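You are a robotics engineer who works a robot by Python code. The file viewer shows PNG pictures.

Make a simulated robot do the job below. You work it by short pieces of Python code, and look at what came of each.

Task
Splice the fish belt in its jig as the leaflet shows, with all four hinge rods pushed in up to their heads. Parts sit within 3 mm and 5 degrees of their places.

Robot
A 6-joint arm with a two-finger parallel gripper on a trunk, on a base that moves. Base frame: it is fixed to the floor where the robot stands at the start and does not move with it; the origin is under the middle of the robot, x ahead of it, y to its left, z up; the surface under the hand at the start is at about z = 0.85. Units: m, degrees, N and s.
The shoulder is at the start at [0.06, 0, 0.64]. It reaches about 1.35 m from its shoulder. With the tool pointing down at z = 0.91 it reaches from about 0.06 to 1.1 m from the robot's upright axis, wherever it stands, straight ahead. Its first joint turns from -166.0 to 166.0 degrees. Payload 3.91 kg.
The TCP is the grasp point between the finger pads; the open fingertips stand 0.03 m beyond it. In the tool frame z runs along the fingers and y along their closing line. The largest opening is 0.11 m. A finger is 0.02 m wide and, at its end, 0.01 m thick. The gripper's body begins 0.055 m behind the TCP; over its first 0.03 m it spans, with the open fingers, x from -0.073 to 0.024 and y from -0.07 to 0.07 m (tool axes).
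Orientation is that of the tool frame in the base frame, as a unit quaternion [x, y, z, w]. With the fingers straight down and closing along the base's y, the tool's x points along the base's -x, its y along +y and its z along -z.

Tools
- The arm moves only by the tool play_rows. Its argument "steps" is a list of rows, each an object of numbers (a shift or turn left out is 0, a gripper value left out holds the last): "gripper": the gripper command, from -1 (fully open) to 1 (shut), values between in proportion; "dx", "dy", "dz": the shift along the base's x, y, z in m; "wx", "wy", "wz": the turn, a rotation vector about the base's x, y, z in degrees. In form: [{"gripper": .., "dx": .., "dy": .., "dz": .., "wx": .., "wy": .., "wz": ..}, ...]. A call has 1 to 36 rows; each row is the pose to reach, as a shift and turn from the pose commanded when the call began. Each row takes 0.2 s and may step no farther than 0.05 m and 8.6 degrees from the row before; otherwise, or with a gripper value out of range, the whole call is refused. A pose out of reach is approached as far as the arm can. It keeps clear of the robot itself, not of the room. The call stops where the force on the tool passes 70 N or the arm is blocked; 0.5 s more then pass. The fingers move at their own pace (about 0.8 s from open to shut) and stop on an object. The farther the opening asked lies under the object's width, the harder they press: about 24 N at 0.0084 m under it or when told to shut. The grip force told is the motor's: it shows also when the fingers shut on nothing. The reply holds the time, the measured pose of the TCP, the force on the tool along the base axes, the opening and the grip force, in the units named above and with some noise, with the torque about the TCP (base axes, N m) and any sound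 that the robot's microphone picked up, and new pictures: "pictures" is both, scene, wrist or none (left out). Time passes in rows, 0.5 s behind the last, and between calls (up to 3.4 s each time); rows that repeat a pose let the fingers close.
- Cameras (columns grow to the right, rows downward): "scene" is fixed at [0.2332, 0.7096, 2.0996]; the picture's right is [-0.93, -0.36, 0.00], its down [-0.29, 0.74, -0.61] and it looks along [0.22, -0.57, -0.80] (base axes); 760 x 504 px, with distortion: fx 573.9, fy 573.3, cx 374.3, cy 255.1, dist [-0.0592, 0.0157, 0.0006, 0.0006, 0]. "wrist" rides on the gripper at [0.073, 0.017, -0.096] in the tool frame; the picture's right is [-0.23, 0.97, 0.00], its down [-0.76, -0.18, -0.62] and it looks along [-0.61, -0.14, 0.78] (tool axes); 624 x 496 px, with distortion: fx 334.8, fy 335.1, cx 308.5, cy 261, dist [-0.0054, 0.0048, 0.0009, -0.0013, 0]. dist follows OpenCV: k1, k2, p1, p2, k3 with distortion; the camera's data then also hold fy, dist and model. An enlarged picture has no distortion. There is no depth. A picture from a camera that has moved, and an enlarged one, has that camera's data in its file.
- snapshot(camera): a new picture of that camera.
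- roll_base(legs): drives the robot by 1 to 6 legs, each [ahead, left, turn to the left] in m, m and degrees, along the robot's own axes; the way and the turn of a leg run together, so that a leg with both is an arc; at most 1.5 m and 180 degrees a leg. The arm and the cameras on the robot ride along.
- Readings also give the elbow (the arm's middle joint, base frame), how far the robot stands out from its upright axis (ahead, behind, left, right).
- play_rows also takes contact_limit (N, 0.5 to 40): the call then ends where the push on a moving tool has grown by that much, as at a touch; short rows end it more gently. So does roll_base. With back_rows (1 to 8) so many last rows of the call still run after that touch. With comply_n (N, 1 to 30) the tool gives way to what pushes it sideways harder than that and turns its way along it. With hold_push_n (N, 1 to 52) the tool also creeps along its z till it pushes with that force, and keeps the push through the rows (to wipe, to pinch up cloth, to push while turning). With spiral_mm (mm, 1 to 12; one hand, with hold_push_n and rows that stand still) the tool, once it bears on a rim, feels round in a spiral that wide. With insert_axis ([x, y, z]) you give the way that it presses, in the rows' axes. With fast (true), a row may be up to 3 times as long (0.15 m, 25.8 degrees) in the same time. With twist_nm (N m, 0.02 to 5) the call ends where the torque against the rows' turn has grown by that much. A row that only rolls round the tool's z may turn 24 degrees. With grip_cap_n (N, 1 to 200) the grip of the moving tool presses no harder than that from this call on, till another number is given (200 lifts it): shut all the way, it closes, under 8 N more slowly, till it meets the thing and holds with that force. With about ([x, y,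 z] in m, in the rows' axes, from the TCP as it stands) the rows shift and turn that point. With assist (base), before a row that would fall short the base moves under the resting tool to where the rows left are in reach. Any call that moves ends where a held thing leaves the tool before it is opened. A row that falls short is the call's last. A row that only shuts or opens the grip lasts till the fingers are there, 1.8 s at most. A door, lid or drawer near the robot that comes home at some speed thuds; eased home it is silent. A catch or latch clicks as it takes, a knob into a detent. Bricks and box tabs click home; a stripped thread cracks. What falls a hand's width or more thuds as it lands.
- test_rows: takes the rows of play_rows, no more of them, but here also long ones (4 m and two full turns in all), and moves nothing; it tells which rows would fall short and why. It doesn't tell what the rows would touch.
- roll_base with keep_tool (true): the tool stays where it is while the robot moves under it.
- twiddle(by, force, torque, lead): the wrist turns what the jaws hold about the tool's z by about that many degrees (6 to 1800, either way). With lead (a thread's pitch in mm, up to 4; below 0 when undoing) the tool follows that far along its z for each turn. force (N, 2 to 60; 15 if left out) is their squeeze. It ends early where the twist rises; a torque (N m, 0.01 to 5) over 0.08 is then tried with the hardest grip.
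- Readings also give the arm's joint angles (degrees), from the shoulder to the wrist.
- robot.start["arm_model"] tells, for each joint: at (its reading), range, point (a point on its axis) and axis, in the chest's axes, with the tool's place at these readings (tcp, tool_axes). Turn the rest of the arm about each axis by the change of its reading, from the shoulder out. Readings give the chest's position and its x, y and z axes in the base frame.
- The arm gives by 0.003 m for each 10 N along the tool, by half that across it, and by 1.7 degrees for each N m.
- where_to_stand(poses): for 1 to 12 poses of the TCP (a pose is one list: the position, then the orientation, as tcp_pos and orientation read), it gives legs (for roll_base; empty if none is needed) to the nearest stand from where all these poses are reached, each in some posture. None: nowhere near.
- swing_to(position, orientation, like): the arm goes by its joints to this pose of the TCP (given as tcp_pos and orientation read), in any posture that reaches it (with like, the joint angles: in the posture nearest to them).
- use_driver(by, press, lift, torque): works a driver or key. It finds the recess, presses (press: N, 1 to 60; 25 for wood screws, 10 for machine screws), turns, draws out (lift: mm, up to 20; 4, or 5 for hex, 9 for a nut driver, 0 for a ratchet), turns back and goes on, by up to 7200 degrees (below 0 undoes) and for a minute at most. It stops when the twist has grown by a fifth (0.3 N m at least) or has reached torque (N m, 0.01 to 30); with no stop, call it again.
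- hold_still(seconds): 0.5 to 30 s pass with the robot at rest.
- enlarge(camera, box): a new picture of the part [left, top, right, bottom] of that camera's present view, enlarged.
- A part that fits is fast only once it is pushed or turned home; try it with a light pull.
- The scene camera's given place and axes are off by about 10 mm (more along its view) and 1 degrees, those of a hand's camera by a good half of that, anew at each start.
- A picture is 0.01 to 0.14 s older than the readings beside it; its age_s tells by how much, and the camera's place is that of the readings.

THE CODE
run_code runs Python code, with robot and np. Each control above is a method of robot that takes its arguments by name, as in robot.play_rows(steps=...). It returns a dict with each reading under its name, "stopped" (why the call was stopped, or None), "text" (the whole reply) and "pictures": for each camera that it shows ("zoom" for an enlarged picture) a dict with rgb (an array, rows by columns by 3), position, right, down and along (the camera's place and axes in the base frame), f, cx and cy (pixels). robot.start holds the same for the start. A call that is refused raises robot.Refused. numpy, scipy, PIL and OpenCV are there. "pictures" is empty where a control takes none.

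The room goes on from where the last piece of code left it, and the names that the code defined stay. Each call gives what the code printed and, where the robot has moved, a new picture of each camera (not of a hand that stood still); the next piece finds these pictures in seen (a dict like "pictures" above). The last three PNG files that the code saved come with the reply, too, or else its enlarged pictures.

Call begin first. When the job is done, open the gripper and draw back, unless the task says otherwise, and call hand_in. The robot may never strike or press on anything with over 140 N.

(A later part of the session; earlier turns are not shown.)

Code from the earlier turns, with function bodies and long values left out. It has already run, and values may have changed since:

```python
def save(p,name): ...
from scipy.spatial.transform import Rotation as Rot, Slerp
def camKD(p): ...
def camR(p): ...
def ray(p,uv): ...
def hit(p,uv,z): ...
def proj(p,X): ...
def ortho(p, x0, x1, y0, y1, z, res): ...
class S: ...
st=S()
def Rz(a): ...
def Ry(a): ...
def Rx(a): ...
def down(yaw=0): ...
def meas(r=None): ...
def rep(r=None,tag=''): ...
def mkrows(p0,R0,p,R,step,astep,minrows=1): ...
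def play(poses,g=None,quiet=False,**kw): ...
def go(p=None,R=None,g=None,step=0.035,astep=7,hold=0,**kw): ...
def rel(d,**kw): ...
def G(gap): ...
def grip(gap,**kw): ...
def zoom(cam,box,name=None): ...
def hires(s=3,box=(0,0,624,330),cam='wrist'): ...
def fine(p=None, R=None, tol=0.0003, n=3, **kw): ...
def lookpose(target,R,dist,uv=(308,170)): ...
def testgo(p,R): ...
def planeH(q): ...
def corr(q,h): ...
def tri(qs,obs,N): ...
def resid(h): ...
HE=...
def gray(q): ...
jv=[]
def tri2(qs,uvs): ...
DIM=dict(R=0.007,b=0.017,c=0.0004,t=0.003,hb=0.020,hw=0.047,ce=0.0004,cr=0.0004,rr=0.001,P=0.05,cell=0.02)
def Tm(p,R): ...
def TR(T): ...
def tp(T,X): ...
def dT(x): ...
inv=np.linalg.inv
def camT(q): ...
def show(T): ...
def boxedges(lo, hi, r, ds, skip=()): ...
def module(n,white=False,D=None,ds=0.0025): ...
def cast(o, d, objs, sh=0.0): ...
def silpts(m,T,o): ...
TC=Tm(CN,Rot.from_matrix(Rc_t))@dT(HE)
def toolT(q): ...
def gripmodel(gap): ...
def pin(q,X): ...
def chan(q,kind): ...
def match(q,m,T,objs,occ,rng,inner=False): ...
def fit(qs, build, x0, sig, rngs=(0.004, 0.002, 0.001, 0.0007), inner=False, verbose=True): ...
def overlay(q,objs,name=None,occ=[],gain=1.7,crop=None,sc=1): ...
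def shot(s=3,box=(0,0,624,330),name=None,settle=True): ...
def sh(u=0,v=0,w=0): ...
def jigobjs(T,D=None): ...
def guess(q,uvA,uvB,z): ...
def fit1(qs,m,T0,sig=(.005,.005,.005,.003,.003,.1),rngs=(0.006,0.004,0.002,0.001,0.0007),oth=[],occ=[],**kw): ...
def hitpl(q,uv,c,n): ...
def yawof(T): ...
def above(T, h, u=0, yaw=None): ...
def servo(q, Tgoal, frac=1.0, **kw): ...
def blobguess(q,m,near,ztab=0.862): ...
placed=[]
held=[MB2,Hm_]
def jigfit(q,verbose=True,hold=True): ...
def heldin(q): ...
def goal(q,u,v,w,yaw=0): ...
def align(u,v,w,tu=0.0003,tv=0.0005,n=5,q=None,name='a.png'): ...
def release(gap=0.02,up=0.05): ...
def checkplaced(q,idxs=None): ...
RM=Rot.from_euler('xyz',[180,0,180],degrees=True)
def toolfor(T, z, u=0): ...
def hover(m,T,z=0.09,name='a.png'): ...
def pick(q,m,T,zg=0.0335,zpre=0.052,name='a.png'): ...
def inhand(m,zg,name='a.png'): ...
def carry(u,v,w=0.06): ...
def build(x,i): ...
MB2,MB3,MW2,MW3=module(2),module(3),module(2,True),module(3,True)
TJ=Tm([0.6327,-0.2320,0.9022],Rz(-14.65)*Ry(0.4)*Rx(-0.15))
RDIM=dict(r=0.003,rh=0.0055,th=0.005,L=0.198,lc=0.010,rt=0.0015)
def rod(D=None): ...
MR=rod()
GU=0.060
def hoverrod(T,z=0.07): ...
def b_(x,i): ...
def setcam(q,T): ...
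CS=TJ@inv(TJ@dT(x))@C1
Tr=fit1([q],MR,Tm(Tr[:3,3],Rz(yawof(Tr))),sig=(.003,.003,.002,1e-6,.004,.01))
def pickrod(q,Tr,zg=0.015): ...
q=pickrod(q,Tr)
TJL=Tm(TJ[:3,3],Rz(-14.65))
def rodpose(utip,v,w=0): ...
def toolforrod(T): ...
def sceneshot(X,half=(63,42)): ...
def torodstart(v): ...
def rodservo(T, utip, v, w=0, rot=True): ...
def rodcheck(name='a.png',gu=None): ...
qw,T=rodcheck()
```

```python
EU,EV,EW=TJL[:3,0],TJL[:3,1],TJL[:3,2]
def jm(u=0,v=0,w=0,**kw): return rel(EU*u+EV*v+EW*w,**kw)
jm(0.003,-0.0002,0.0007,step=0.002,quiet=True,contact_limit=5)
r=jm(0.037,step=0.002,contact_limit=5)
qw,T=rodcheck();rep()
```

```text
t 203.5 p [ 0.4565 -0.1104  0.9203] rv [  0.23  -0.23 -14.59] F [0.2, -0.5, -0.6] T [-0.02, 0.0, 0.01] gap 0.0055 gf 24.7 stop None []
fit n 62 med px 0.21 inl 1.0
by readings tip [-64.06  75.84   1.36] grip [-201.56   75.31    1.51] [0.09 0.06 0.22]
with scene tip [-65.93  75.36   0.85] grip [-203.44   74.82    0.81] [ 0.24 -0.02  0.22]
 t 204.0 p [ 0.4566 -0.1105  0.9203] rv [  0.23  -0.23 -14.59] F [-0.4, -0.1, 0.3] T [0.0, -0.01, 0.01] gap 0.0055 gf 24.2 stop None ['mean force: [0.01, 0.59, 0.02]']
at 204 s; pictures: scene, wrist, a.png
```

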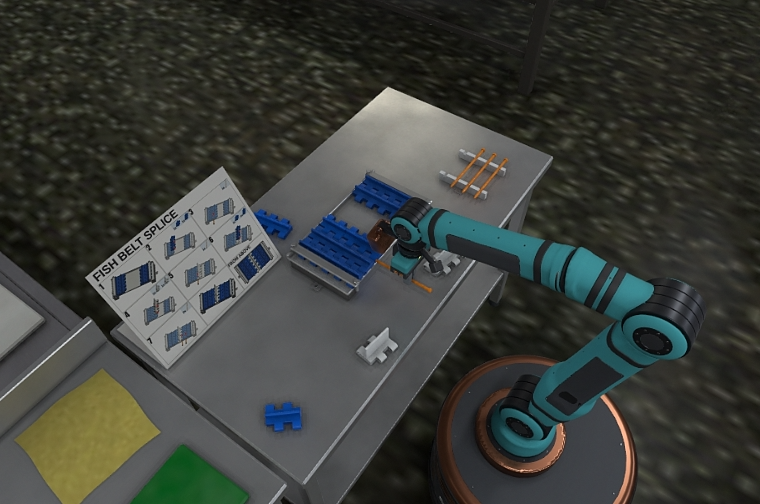

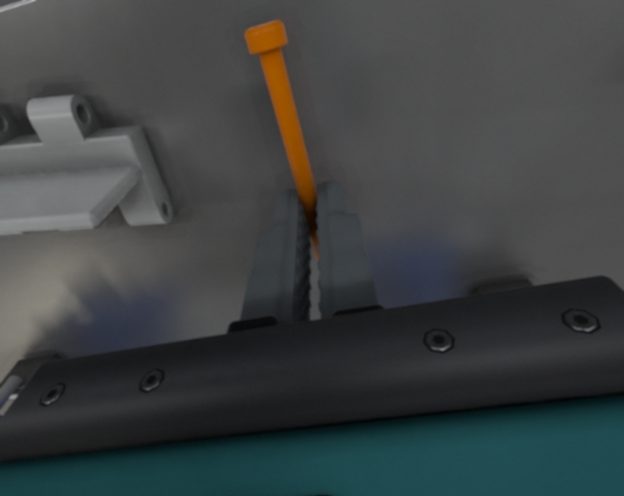

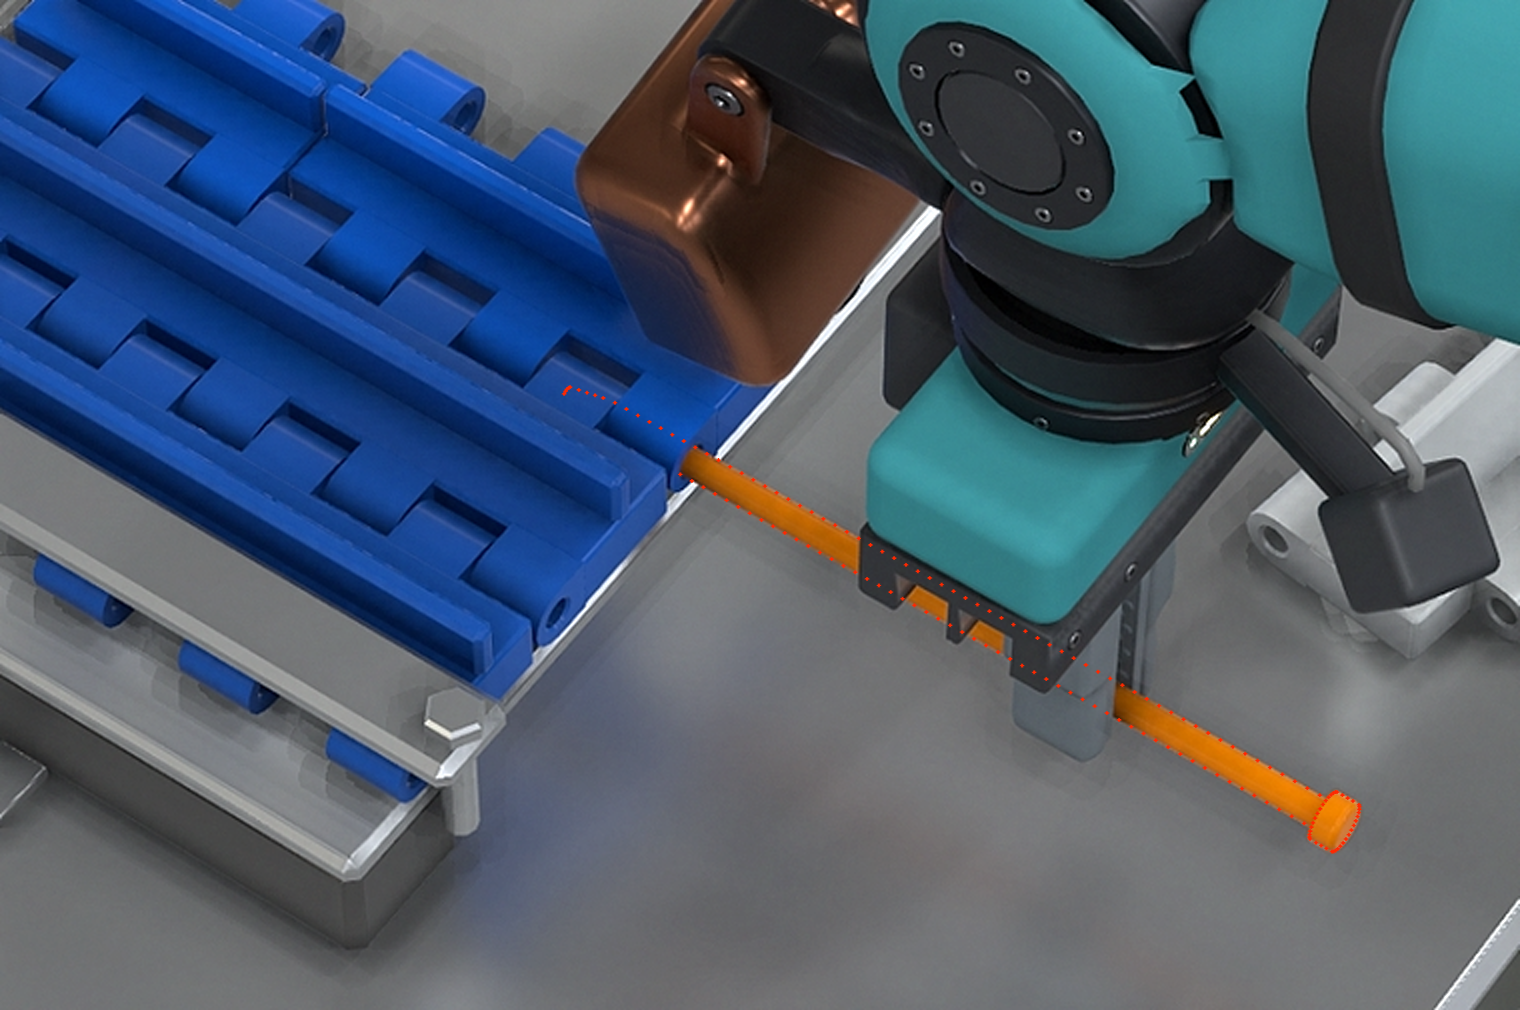

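```python
r=jm(0.040,-0.0002,-0.0008,step=0.003,contact_limit=6)
if not r['stopped']: r=jm(0.044,0,0,step=0.003,contact_limit=6)
qw,T=rodcheck();rep()
```

```text
t 207.3 p [ 0.4936 -0.1202  0.9186] rv [  0.23  -0.57 -14.48] F [-0.6, 0.9, 1.8] T [0.03, -0.08, 0.07] gap 0.0055 gf 24.1 stop None []
 t 210.7 p [ 0.538  -0.1315  0.9181] rv [  0.34  -0.34 -14.48] F [0.0, 3.3, -0.4] T [0.04, 0.04, 0.09] gap 0.0055 gf 24.0 stop None []
fit n 64 med px 0.2 inl 1.0
by readings tip [21.25 76.12  0.46] grip [-116.26   75.48    0.77] [0.25 0.13 0.27]
with scene tip [18.26 75.59  0.49] grip [-119.25   74.93    0.67] [0.4  0.07 0.28]
 t 211.2 p [ 0.5381 -0.1315  0.918 ] rv [  0.34  -0.34 -14.48] F [1.2, 1.6, 0.0] T [0.03, -0.02, 0.06] gap 0.0055 gf 24.0 stop None ['mean force: [0.0, 2.45, 0.56]']
at 211 s; pictures: scene, wrist, a.png
```

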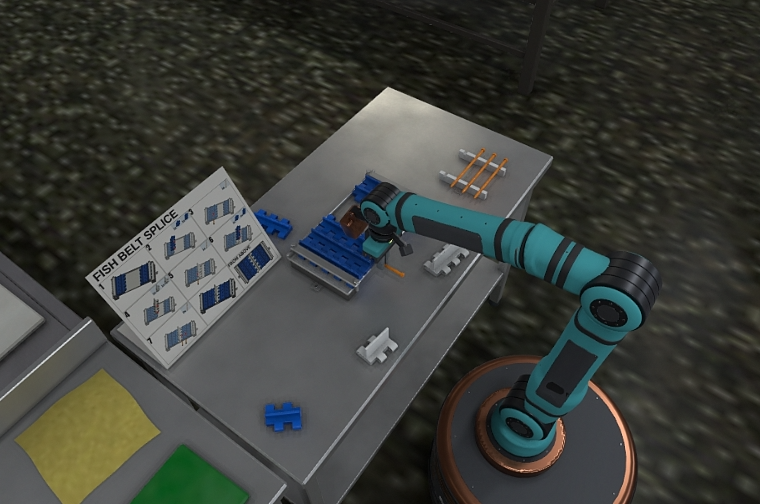

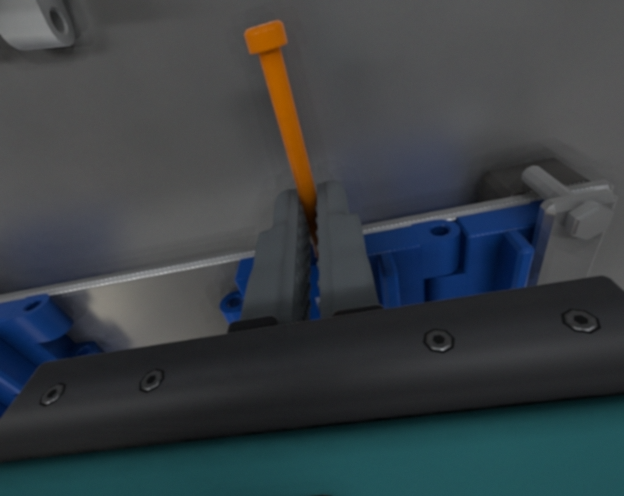

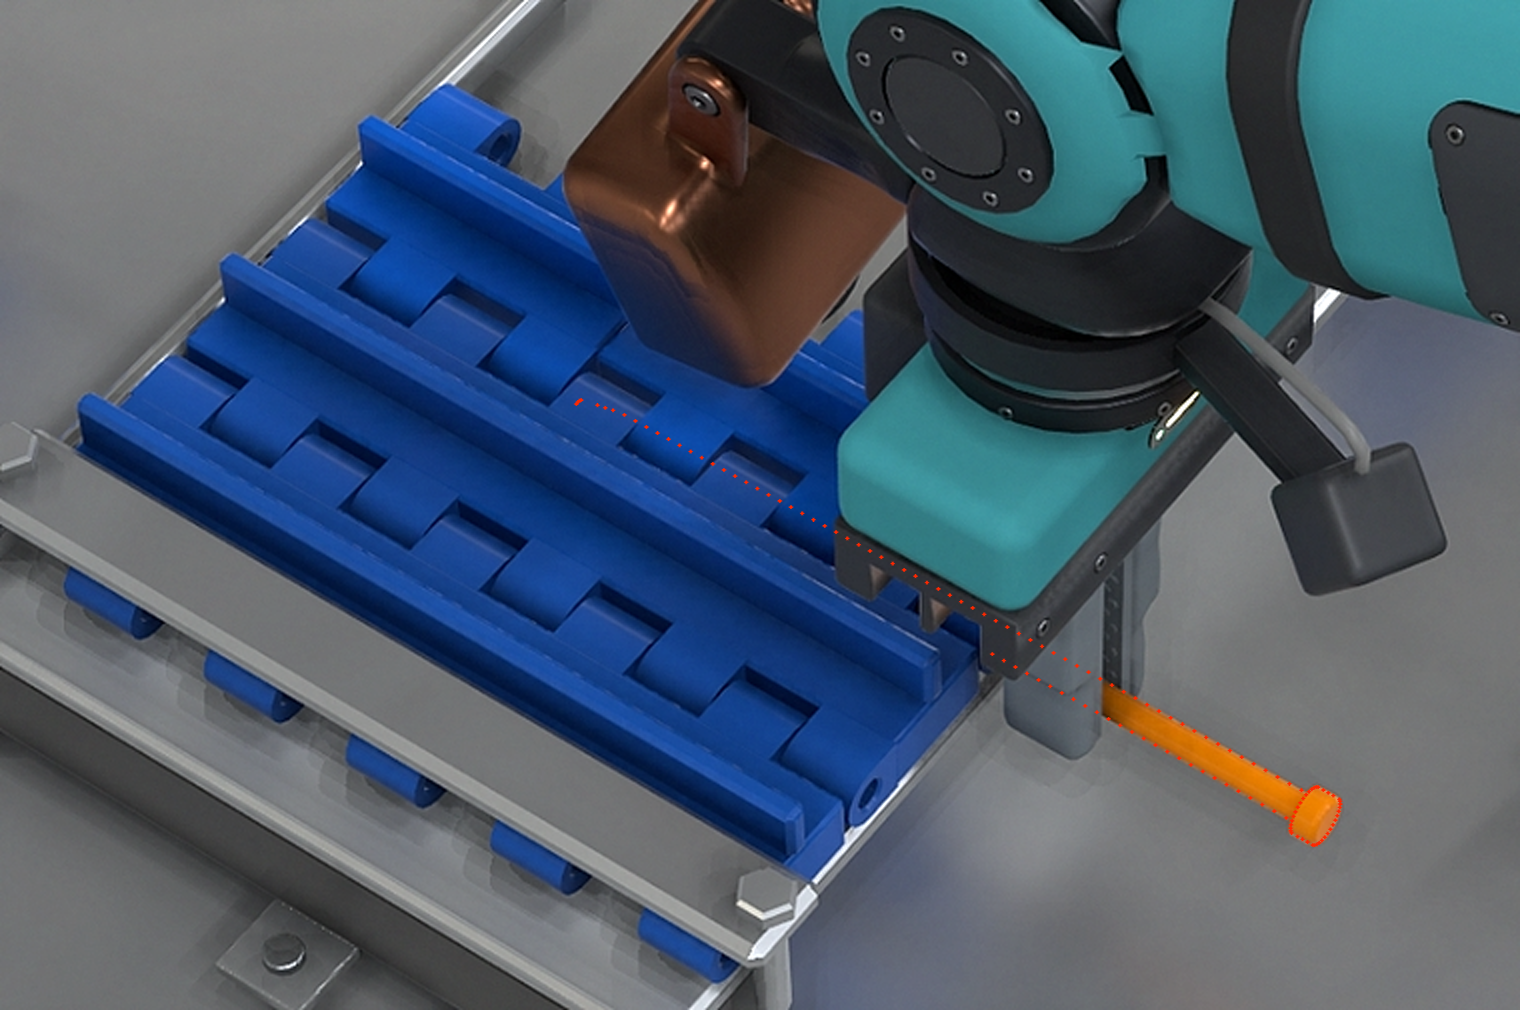

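```python
def behindhead():
    play([(st.p,st.R)]*3,g=G(0.026),quiet=True);held.clear()
    r=jm(-0.087,step=0.005,contact_limit=4,quiet=True);assert not r['stopped']
    play([(st.p,st.R)]*3,g=G(0.0),grip_cap_n=200)
behindhead()
qs=sceneshot(tp(TJ,[-0.15,0.075,0]));save(qs,'a.png')
p_start=meas()[0]
r=jm(0.075,step=0.003,contact_limit=8)
print((meas()[0]-p_start)@TJL[:3,:3])
qs=sceneshot(tp(TJ,[-0.1,0.075,0]));save(qs,'b.png')
```

```text
t 217.2 p [ 0.454  -0.1101  0.9159] rv [  0.34  -0.11 -15.06] F [0.5, 0.7, -0.6] T [0.0, -0.02, -0.04] gap 0.0 gf 19.0 stop None ['mean force: [0.0, -0.03, 0.25]']
 t 222.9 p [ 0.5252 -0.1286  0.9179] rv [  0.46  -0.34 -15.06] F [0.8, 0.4, 0.6] T [0.01, -0.04, 0.02] gap 0.0 gf 19.1 stop None []
[0.0736 0.0001 0.002 ]
at 223 s; pictures: scene, wrist, a.png, b.png
```

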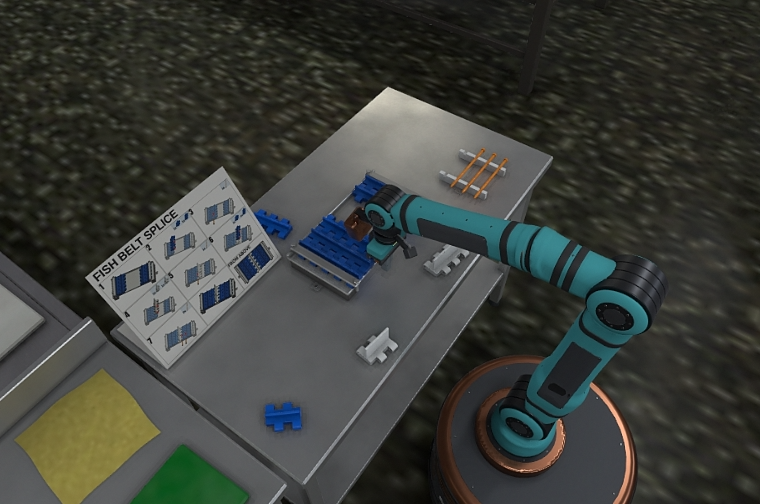

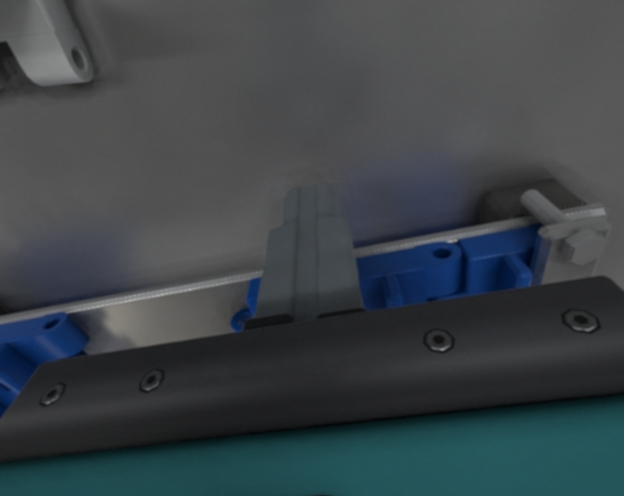

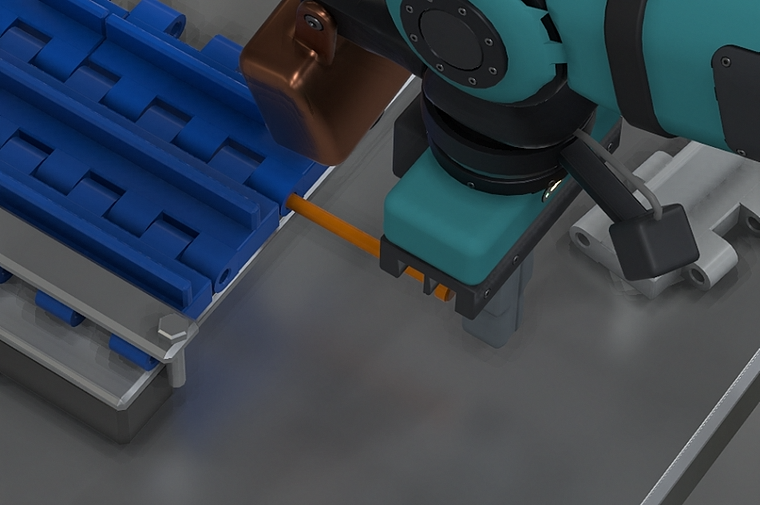

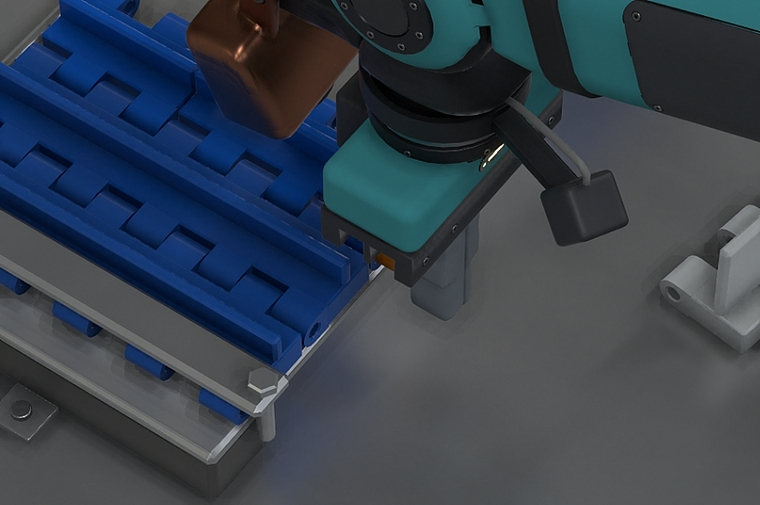

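```python
r=jm(0.022,step=0.001,contact_limit=8);print(r['text'])
print((meas()[0]-p_start)@TJL[:3,:3], tp(inv(TJL),meas()[0]))
def lookhead(v,name='a.png'):
    jm(-0.02,step=0.005,quiet=True)
    go(tp(TJL,[-0.105,v,0.085]),down(-14.65),g=G(0.08),step=0.012,hold=2,quiet=True)
    q=shot(3)
    return q
q=lookhead(0.075)
checkplaced(q)
def headfit(q,v):
    T0=q['TJ']@sh(-0.101,v,0)
    x=fit([q],lambda x,i:([(MR,T0@sh(*x))],[],q['objs']),np.zeros(3),[.005,.001,.0003],(0.006,0.003,0.001,0.0006))
    T=T0@sh(*x);print('head underside in jig',show(inv(q['TJ'])@T));return T
Th=headfit(q,0.075)
overlay(q,q['objs']+[(MR,Th)],'a.png')
```

```text
t 227.1 p [ 0.5397 -0.1323  0.917 ] rv [  0.46  -0.23 -14.95] F [-1.5, 1.3, 0.6] T [0.0, 0.07, 0.01] gap 0.0 gf 18.2 stop stopped in row 19: the force on the tool changed by as much as was asked; the commanded pose now lies on the row's line, as far along as the tool got []
time: 227.1
tcp_pos: [0.5397, -0.1323, 0.917]
orientation: [0.13, 0.991, 0.004, 0.002]
contact_force: [-1.5, 1.3, 0.6]
wrist_torque: [0.0, 0.07, 0.01]
finger_gap: 0.0
gripper_force: 18.2
joint angles: [15.6, -8.6, 0.0, 114.9, 0.4, 73.4, -0.8]
elbow: [0.0154, 0.0112, 1.2301]
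joints allow a turn about the tool's z of: [170.0, -170.0]
robot x, y, heading: [-0.0021, -0.0034, 0.1]
stands out: [0.663, 0.305, 0.305, 0.305]
chest position: [0.06, -0.0008, 0.6397]
chest axes: [[1.0, 0.0, -0.0021], [0.0, 1.0, 0.0003], [0.0021, -0.0003, 1.0]]
stopped in row 19: the force on the tool changed by as much as was asked; the commanded pose now lies on the row's line, as far along as the tool got
[0.0885 0.0002 0.0011] [-0.1152  0.0729  0.0148]
fit n 163 med px 0.21 inl 0.98
0 [60.3 49.7  0. ] mm, rpy [0. 0. 0.]
1 [-39.03  50.    -0.55] mm, rpy [ 0.  0. -0.]
fit n 24 med px 0.46 inl 0.88
head underside in jig [-99.51  74.97   0.01] mm, rpy [-0.  0. -0.]
at 231 s; pictures: scene, wrist, a.png
```

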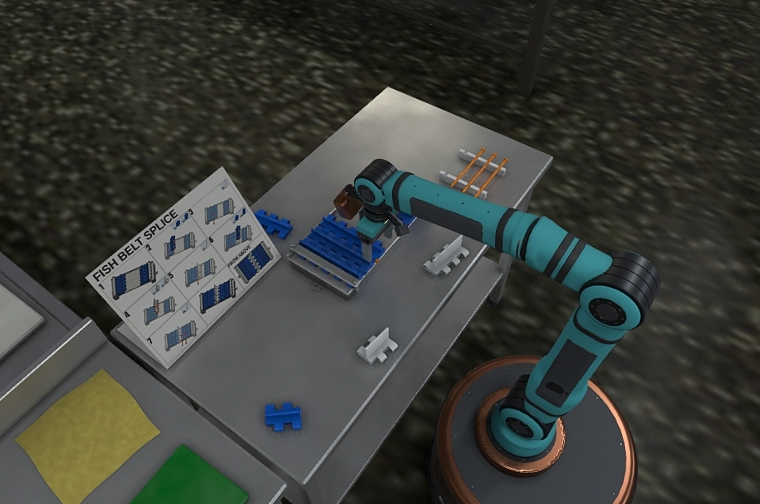

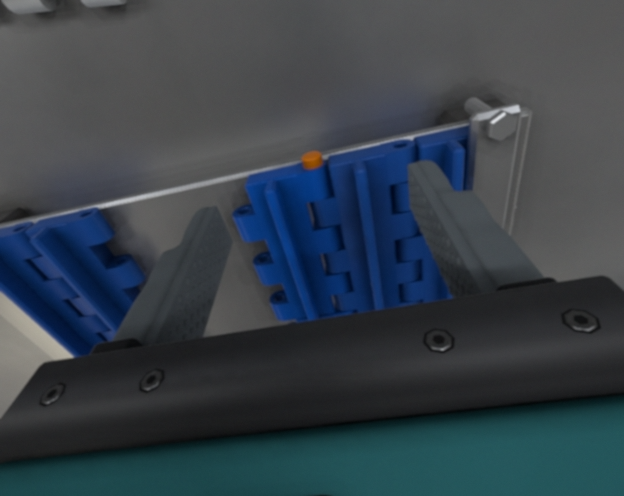

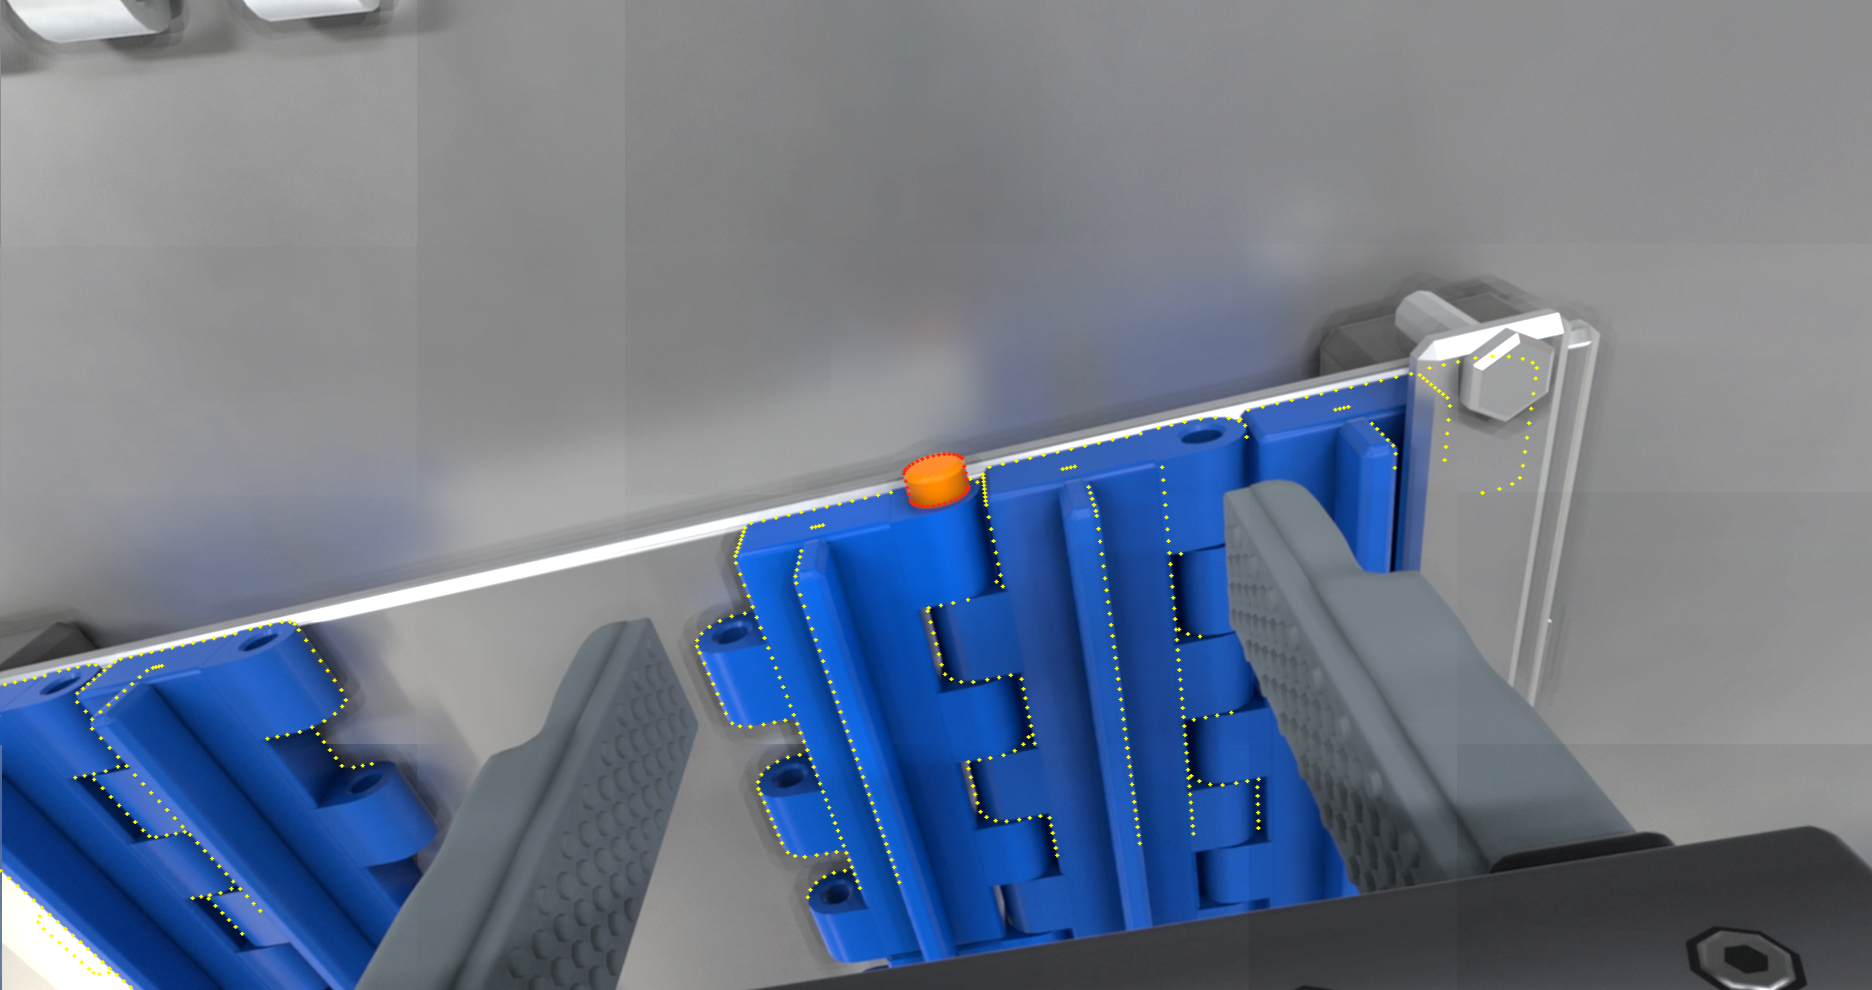

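```python
go(tp(TJL,[-0.042,0.055,0.085]),down(-14.65),g=G(0.11),step=0.012,hold=2,quiet=True)
q=shot(3);P=checkplaced(q);Th=headfit(q,0.075)
c=(pin(q,tp(Th,[[0,0,0]]))[0]/3)
z=zoom('wrist',[c[0]-52,max(0,c[1]-41),c[0]+52,max(0,c[1]-41)+83],'b.png')
overlay(q,q['objs']+[(MR,Th)],'a.png')
```

```text
fit n 207 med px 0.17 inl 0.98
0 [60.24 49.87 -0.1 ] mm, rpy [ 0.    0.   -0.08]
1 [-39.13  49.94  -0.37] mm, rpy [0.   0.   0.12]
fit n 23 med px 0.33 inl 0.74
head underside in jig [-99.48  74.87   0.01] mm, rpy [ 0.  0. -0.]
at 233 s; pictures: scene, wrist, b.png, a.png
```

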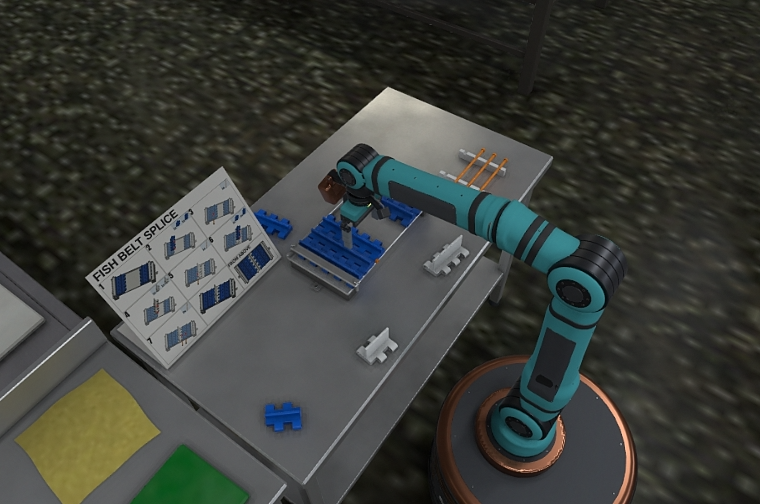

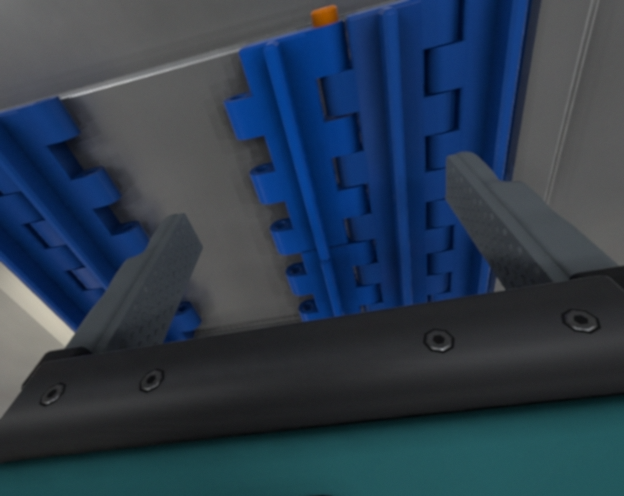

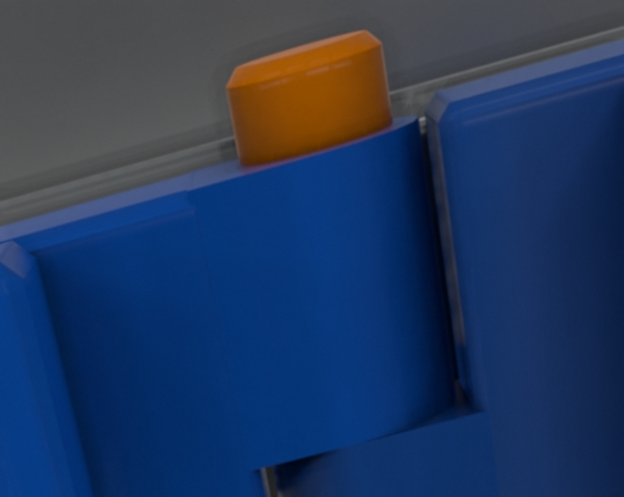

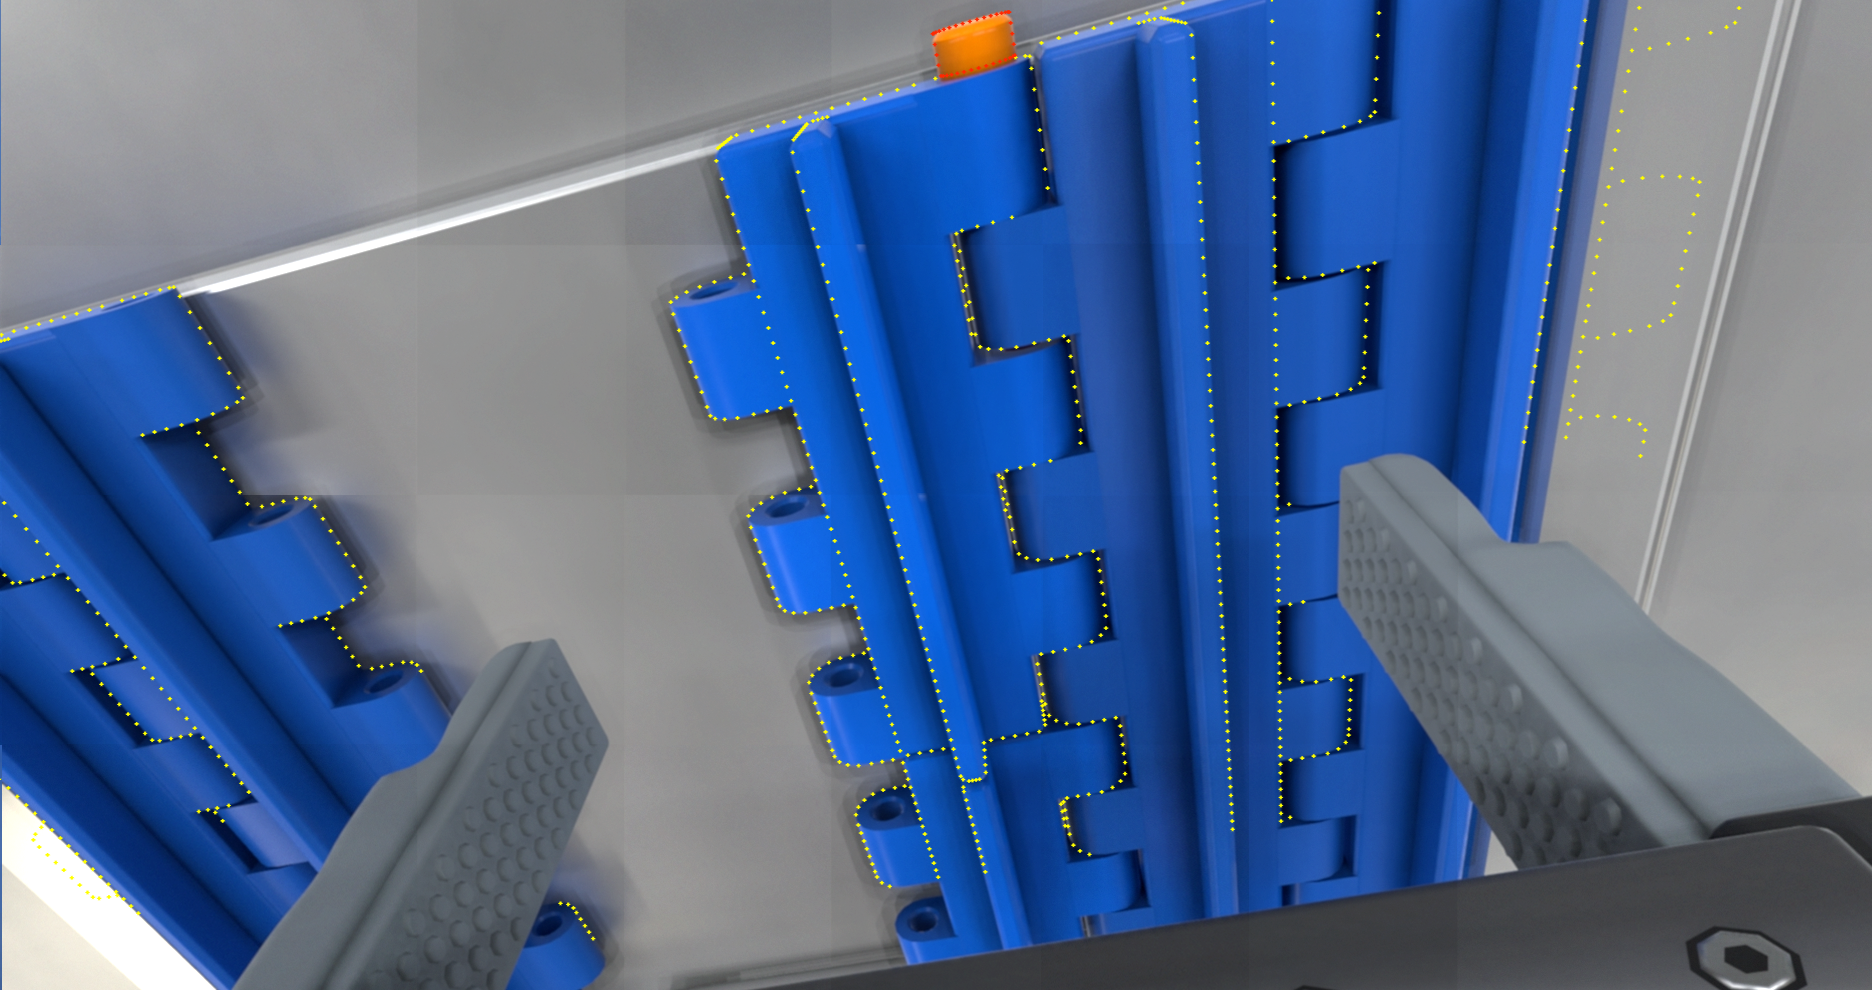

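```python
placed[:]=[(MB2,sh(0.0604,0.0499,0)),(MB3,sh(-0.03915,0.04995,0))]
go([st.p[0],st.p[1],1.05],quiet=True)
go([0.40,-0.20,1.03],down(-100),hold=2);print(st.r['joint angles'])
q=shot(3,name='a.png');v_w2=[q,jv[2]]
```

```text
t 237.3 p [ 0.4008 -0.1991  1.0297] rv [ -0.65   0.26 -99.82] F [-0.1, 0.9, 1.1] T [-0.01, 0.0, 0.01] gap 0.1101 gf 0.1 stop None ['mean force: [-0.47, 0.12, -0.03]']
[30.3, -19.5, 0.0, 112.0, -0.4, 87.8, 69.6]
at 238 s; pictures: scene, wrist, a.png
```

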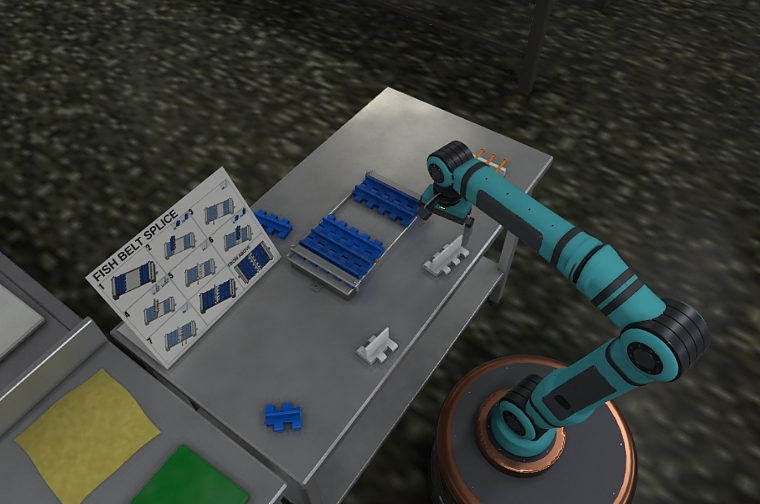

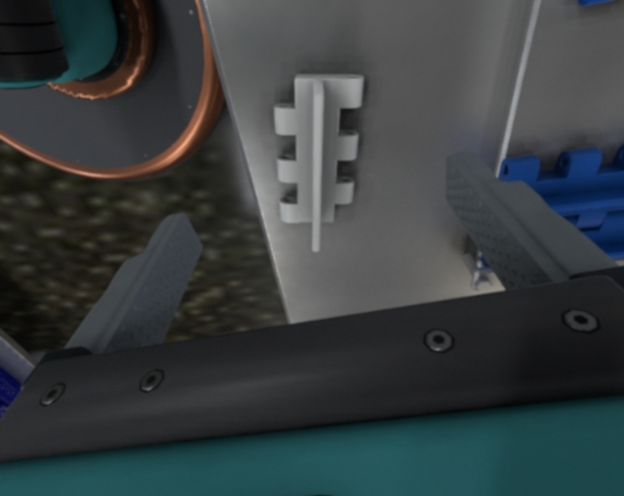

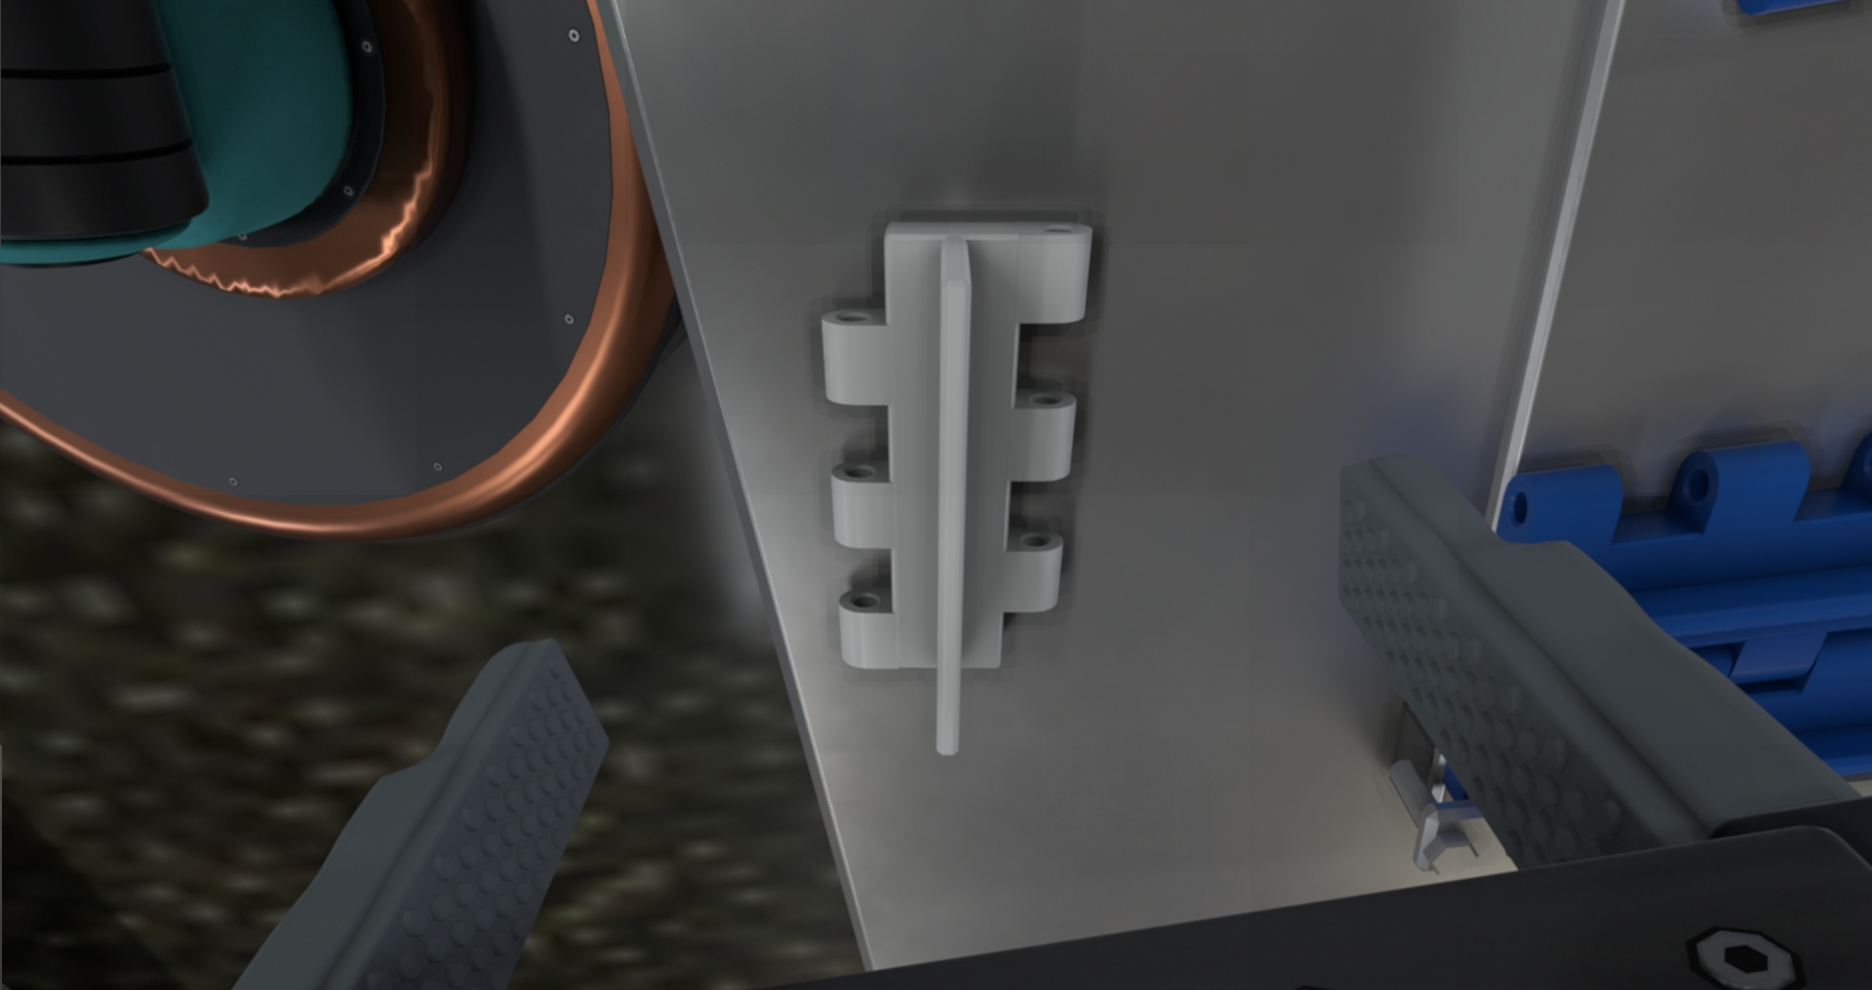

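```python
def guessholes(q,uvs,cells,n,z=0.8625):
    # hole centres on the faces toward the camera: cell k has its near face at -L+k*cell
    P=hit(q,uvs,z)[:,:2];Q=np.array([[-n*0.02+k*0.02+0.00045,0.025 if k%2==0 else -0.025] for k in cells])
    a,b=P-P.mean(0),Q-Q.mean(0);ang=np.arctan2((b[:,0]*a[:,1]-b[:,1]*a[:,0]).sum(),(a*b).sum())
    R=Rz(np.degrees(ang));t=P.mean(0)-R.apply(np.r_[Q.mean(0),0])[:2]
    print('scale',np.linalg.norm(a)/np.linalg.norm(b));return Tm([t[0],t[1],z],R)
T0=guessholes(q,[(1058,230),(853,318),(1046,400),(858,472),(1035,541),(862,602)],range(6),3)
def b_(x,i):
    D=dict(DIM);D['hw']+=x[6];D['t']+=x[7];return [(module(3,True,D),T0@dT(x[:6]))],[],[]
x=fit([q],b_,np.zeros(8),[.003,.003,.003,.005,.008,.03,.005,.0005],(0.003,0.002,0.001,0.0006))
T_w2=T0@dT(x[:6]);print(show(T_w2),DIM['hw']+x[6],DIM['t']+x[7],fit.sd[6:])
DIM['hw']+=x[6];MW2,MW3=module(2,True),module(3,True)
overlay(q,[(MW3,T_w2)],'a.png',crop=(700,150,1250,800),gain=1.2)
overlay(jv[2],[(MW3,T_w2)],'b.png',crop=(0,0,500,600),gain=1.2)
```

```text
scale 1.003670314390336
fit n 217 med px 0.16 inl 0.97
[ 390.86 -232.4   862.83] mm, rpy [  -0.27    0.55 -112.99] 0.052314802685946085 0.002949274935847618 [0.0003 0.0001]
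at 238 s; pictures: a.png, b.png
```

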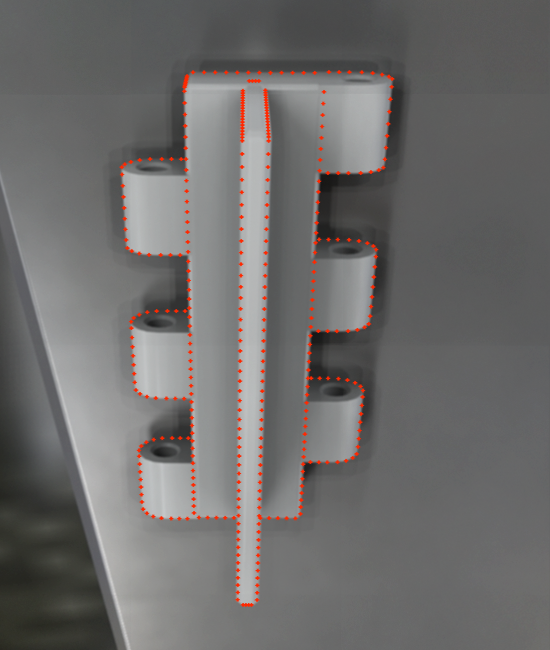

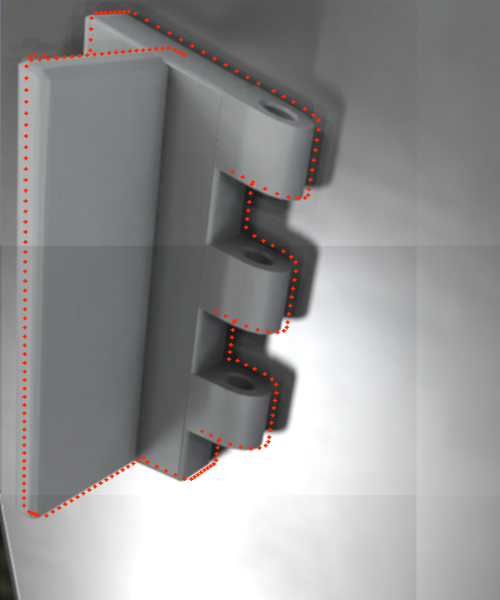

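```python
def fit1(qs,m,T0,sig=(.005,.005,.005,.005,.008,.1),rngs=(0.006,0.004,0.002,0.001,0.0007),oth=[],occ=[],**kw):
    if m['white'] and 'kind' not in m and rngs[0]>0.003: rngs=(0.003,0.002,0.001,0.0006)
    x=fit(qs,lambda x,i:([(m,T0@dT(x))],oth,occ),np.zeros(6),sig,rngs,**kw);T=T0@dT(x)
    print(show(T),'sd',(fit.sd[:3]*1000).round(2),np.degrees(fit.sd[3:]).round(2));return T
q,T_w2=hover(MW3,T_w2,z=0.115,name='b.png')
q=pick(q,MW3,T_w2,zg=0.048,zpre=0.085)
```

```text
t 241.1 p [ 0.3902 -0.2324  0.9797] rv [  -0.68    0.14 -112.84] F [0.2, -0.3, 0.7] T [0.01, -0.05, 0.02] gap 0.0235 gf 0.0 stop None ['mean force: [0.09, -0.13, -0.52]']
fit n 169 med px 0.14 inl 0.99
[ 391.36 -233.65  863.54] mm, rpy [   0.16    0.62 -113.  ] sd [0.03 0.03 0.12] [0.08 0.15 0.04]
module in tool [ -1.21   1.56 115.13] mm, rpy [-179.35   -0.88 -179.76]
fit n 144 med px 0.16 inl 0.99
[ 390.09 -233.38  863.7 ] mm, rpy [   0.13    0.51 -113.1 ] sd [0.03 0.03 0.13] [0.1  0.14 0.04]
module in tool [ 0.38  2.4  84.77] mm, rpy [-179.68   -0.53 -179.74]
 t 248.0 p [ 0.3892 -0.2318  0.9106] rv [   0.     -0.27 -113.41] F [0.2, -0.6, 0.3] T [-0.03, 0.05, 0.04] gap 0.0057 gf 24.3 stop None ['mean force: [-0.03, -0.26, 0.75]']
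 t 250.8 p [ 0.3906 -0.2328  0.9821] rv [   0.14   -0.41 -113.41] F [-0.4, 0.3, -1.0] T [0.02, -0.02, 0.02] gap 0.0053 gf 24.1 stop None ['mean force: [-0.03, -0.08, -0.36]']
fit n 101 med px 0.16 inl 0.98
[ 390.98 -234.75  932.77] mm, rpy [   0.1     0.78 -113.09] sd [0.02 0.03 0.1 ] [0.13 0.13 0.03]
module in tool [-0.89  1.44 48.09] mm, rpy [179.96  -0.7  179.79]
at 251 s; pictures: scene, wrist, b.png, a.png
```

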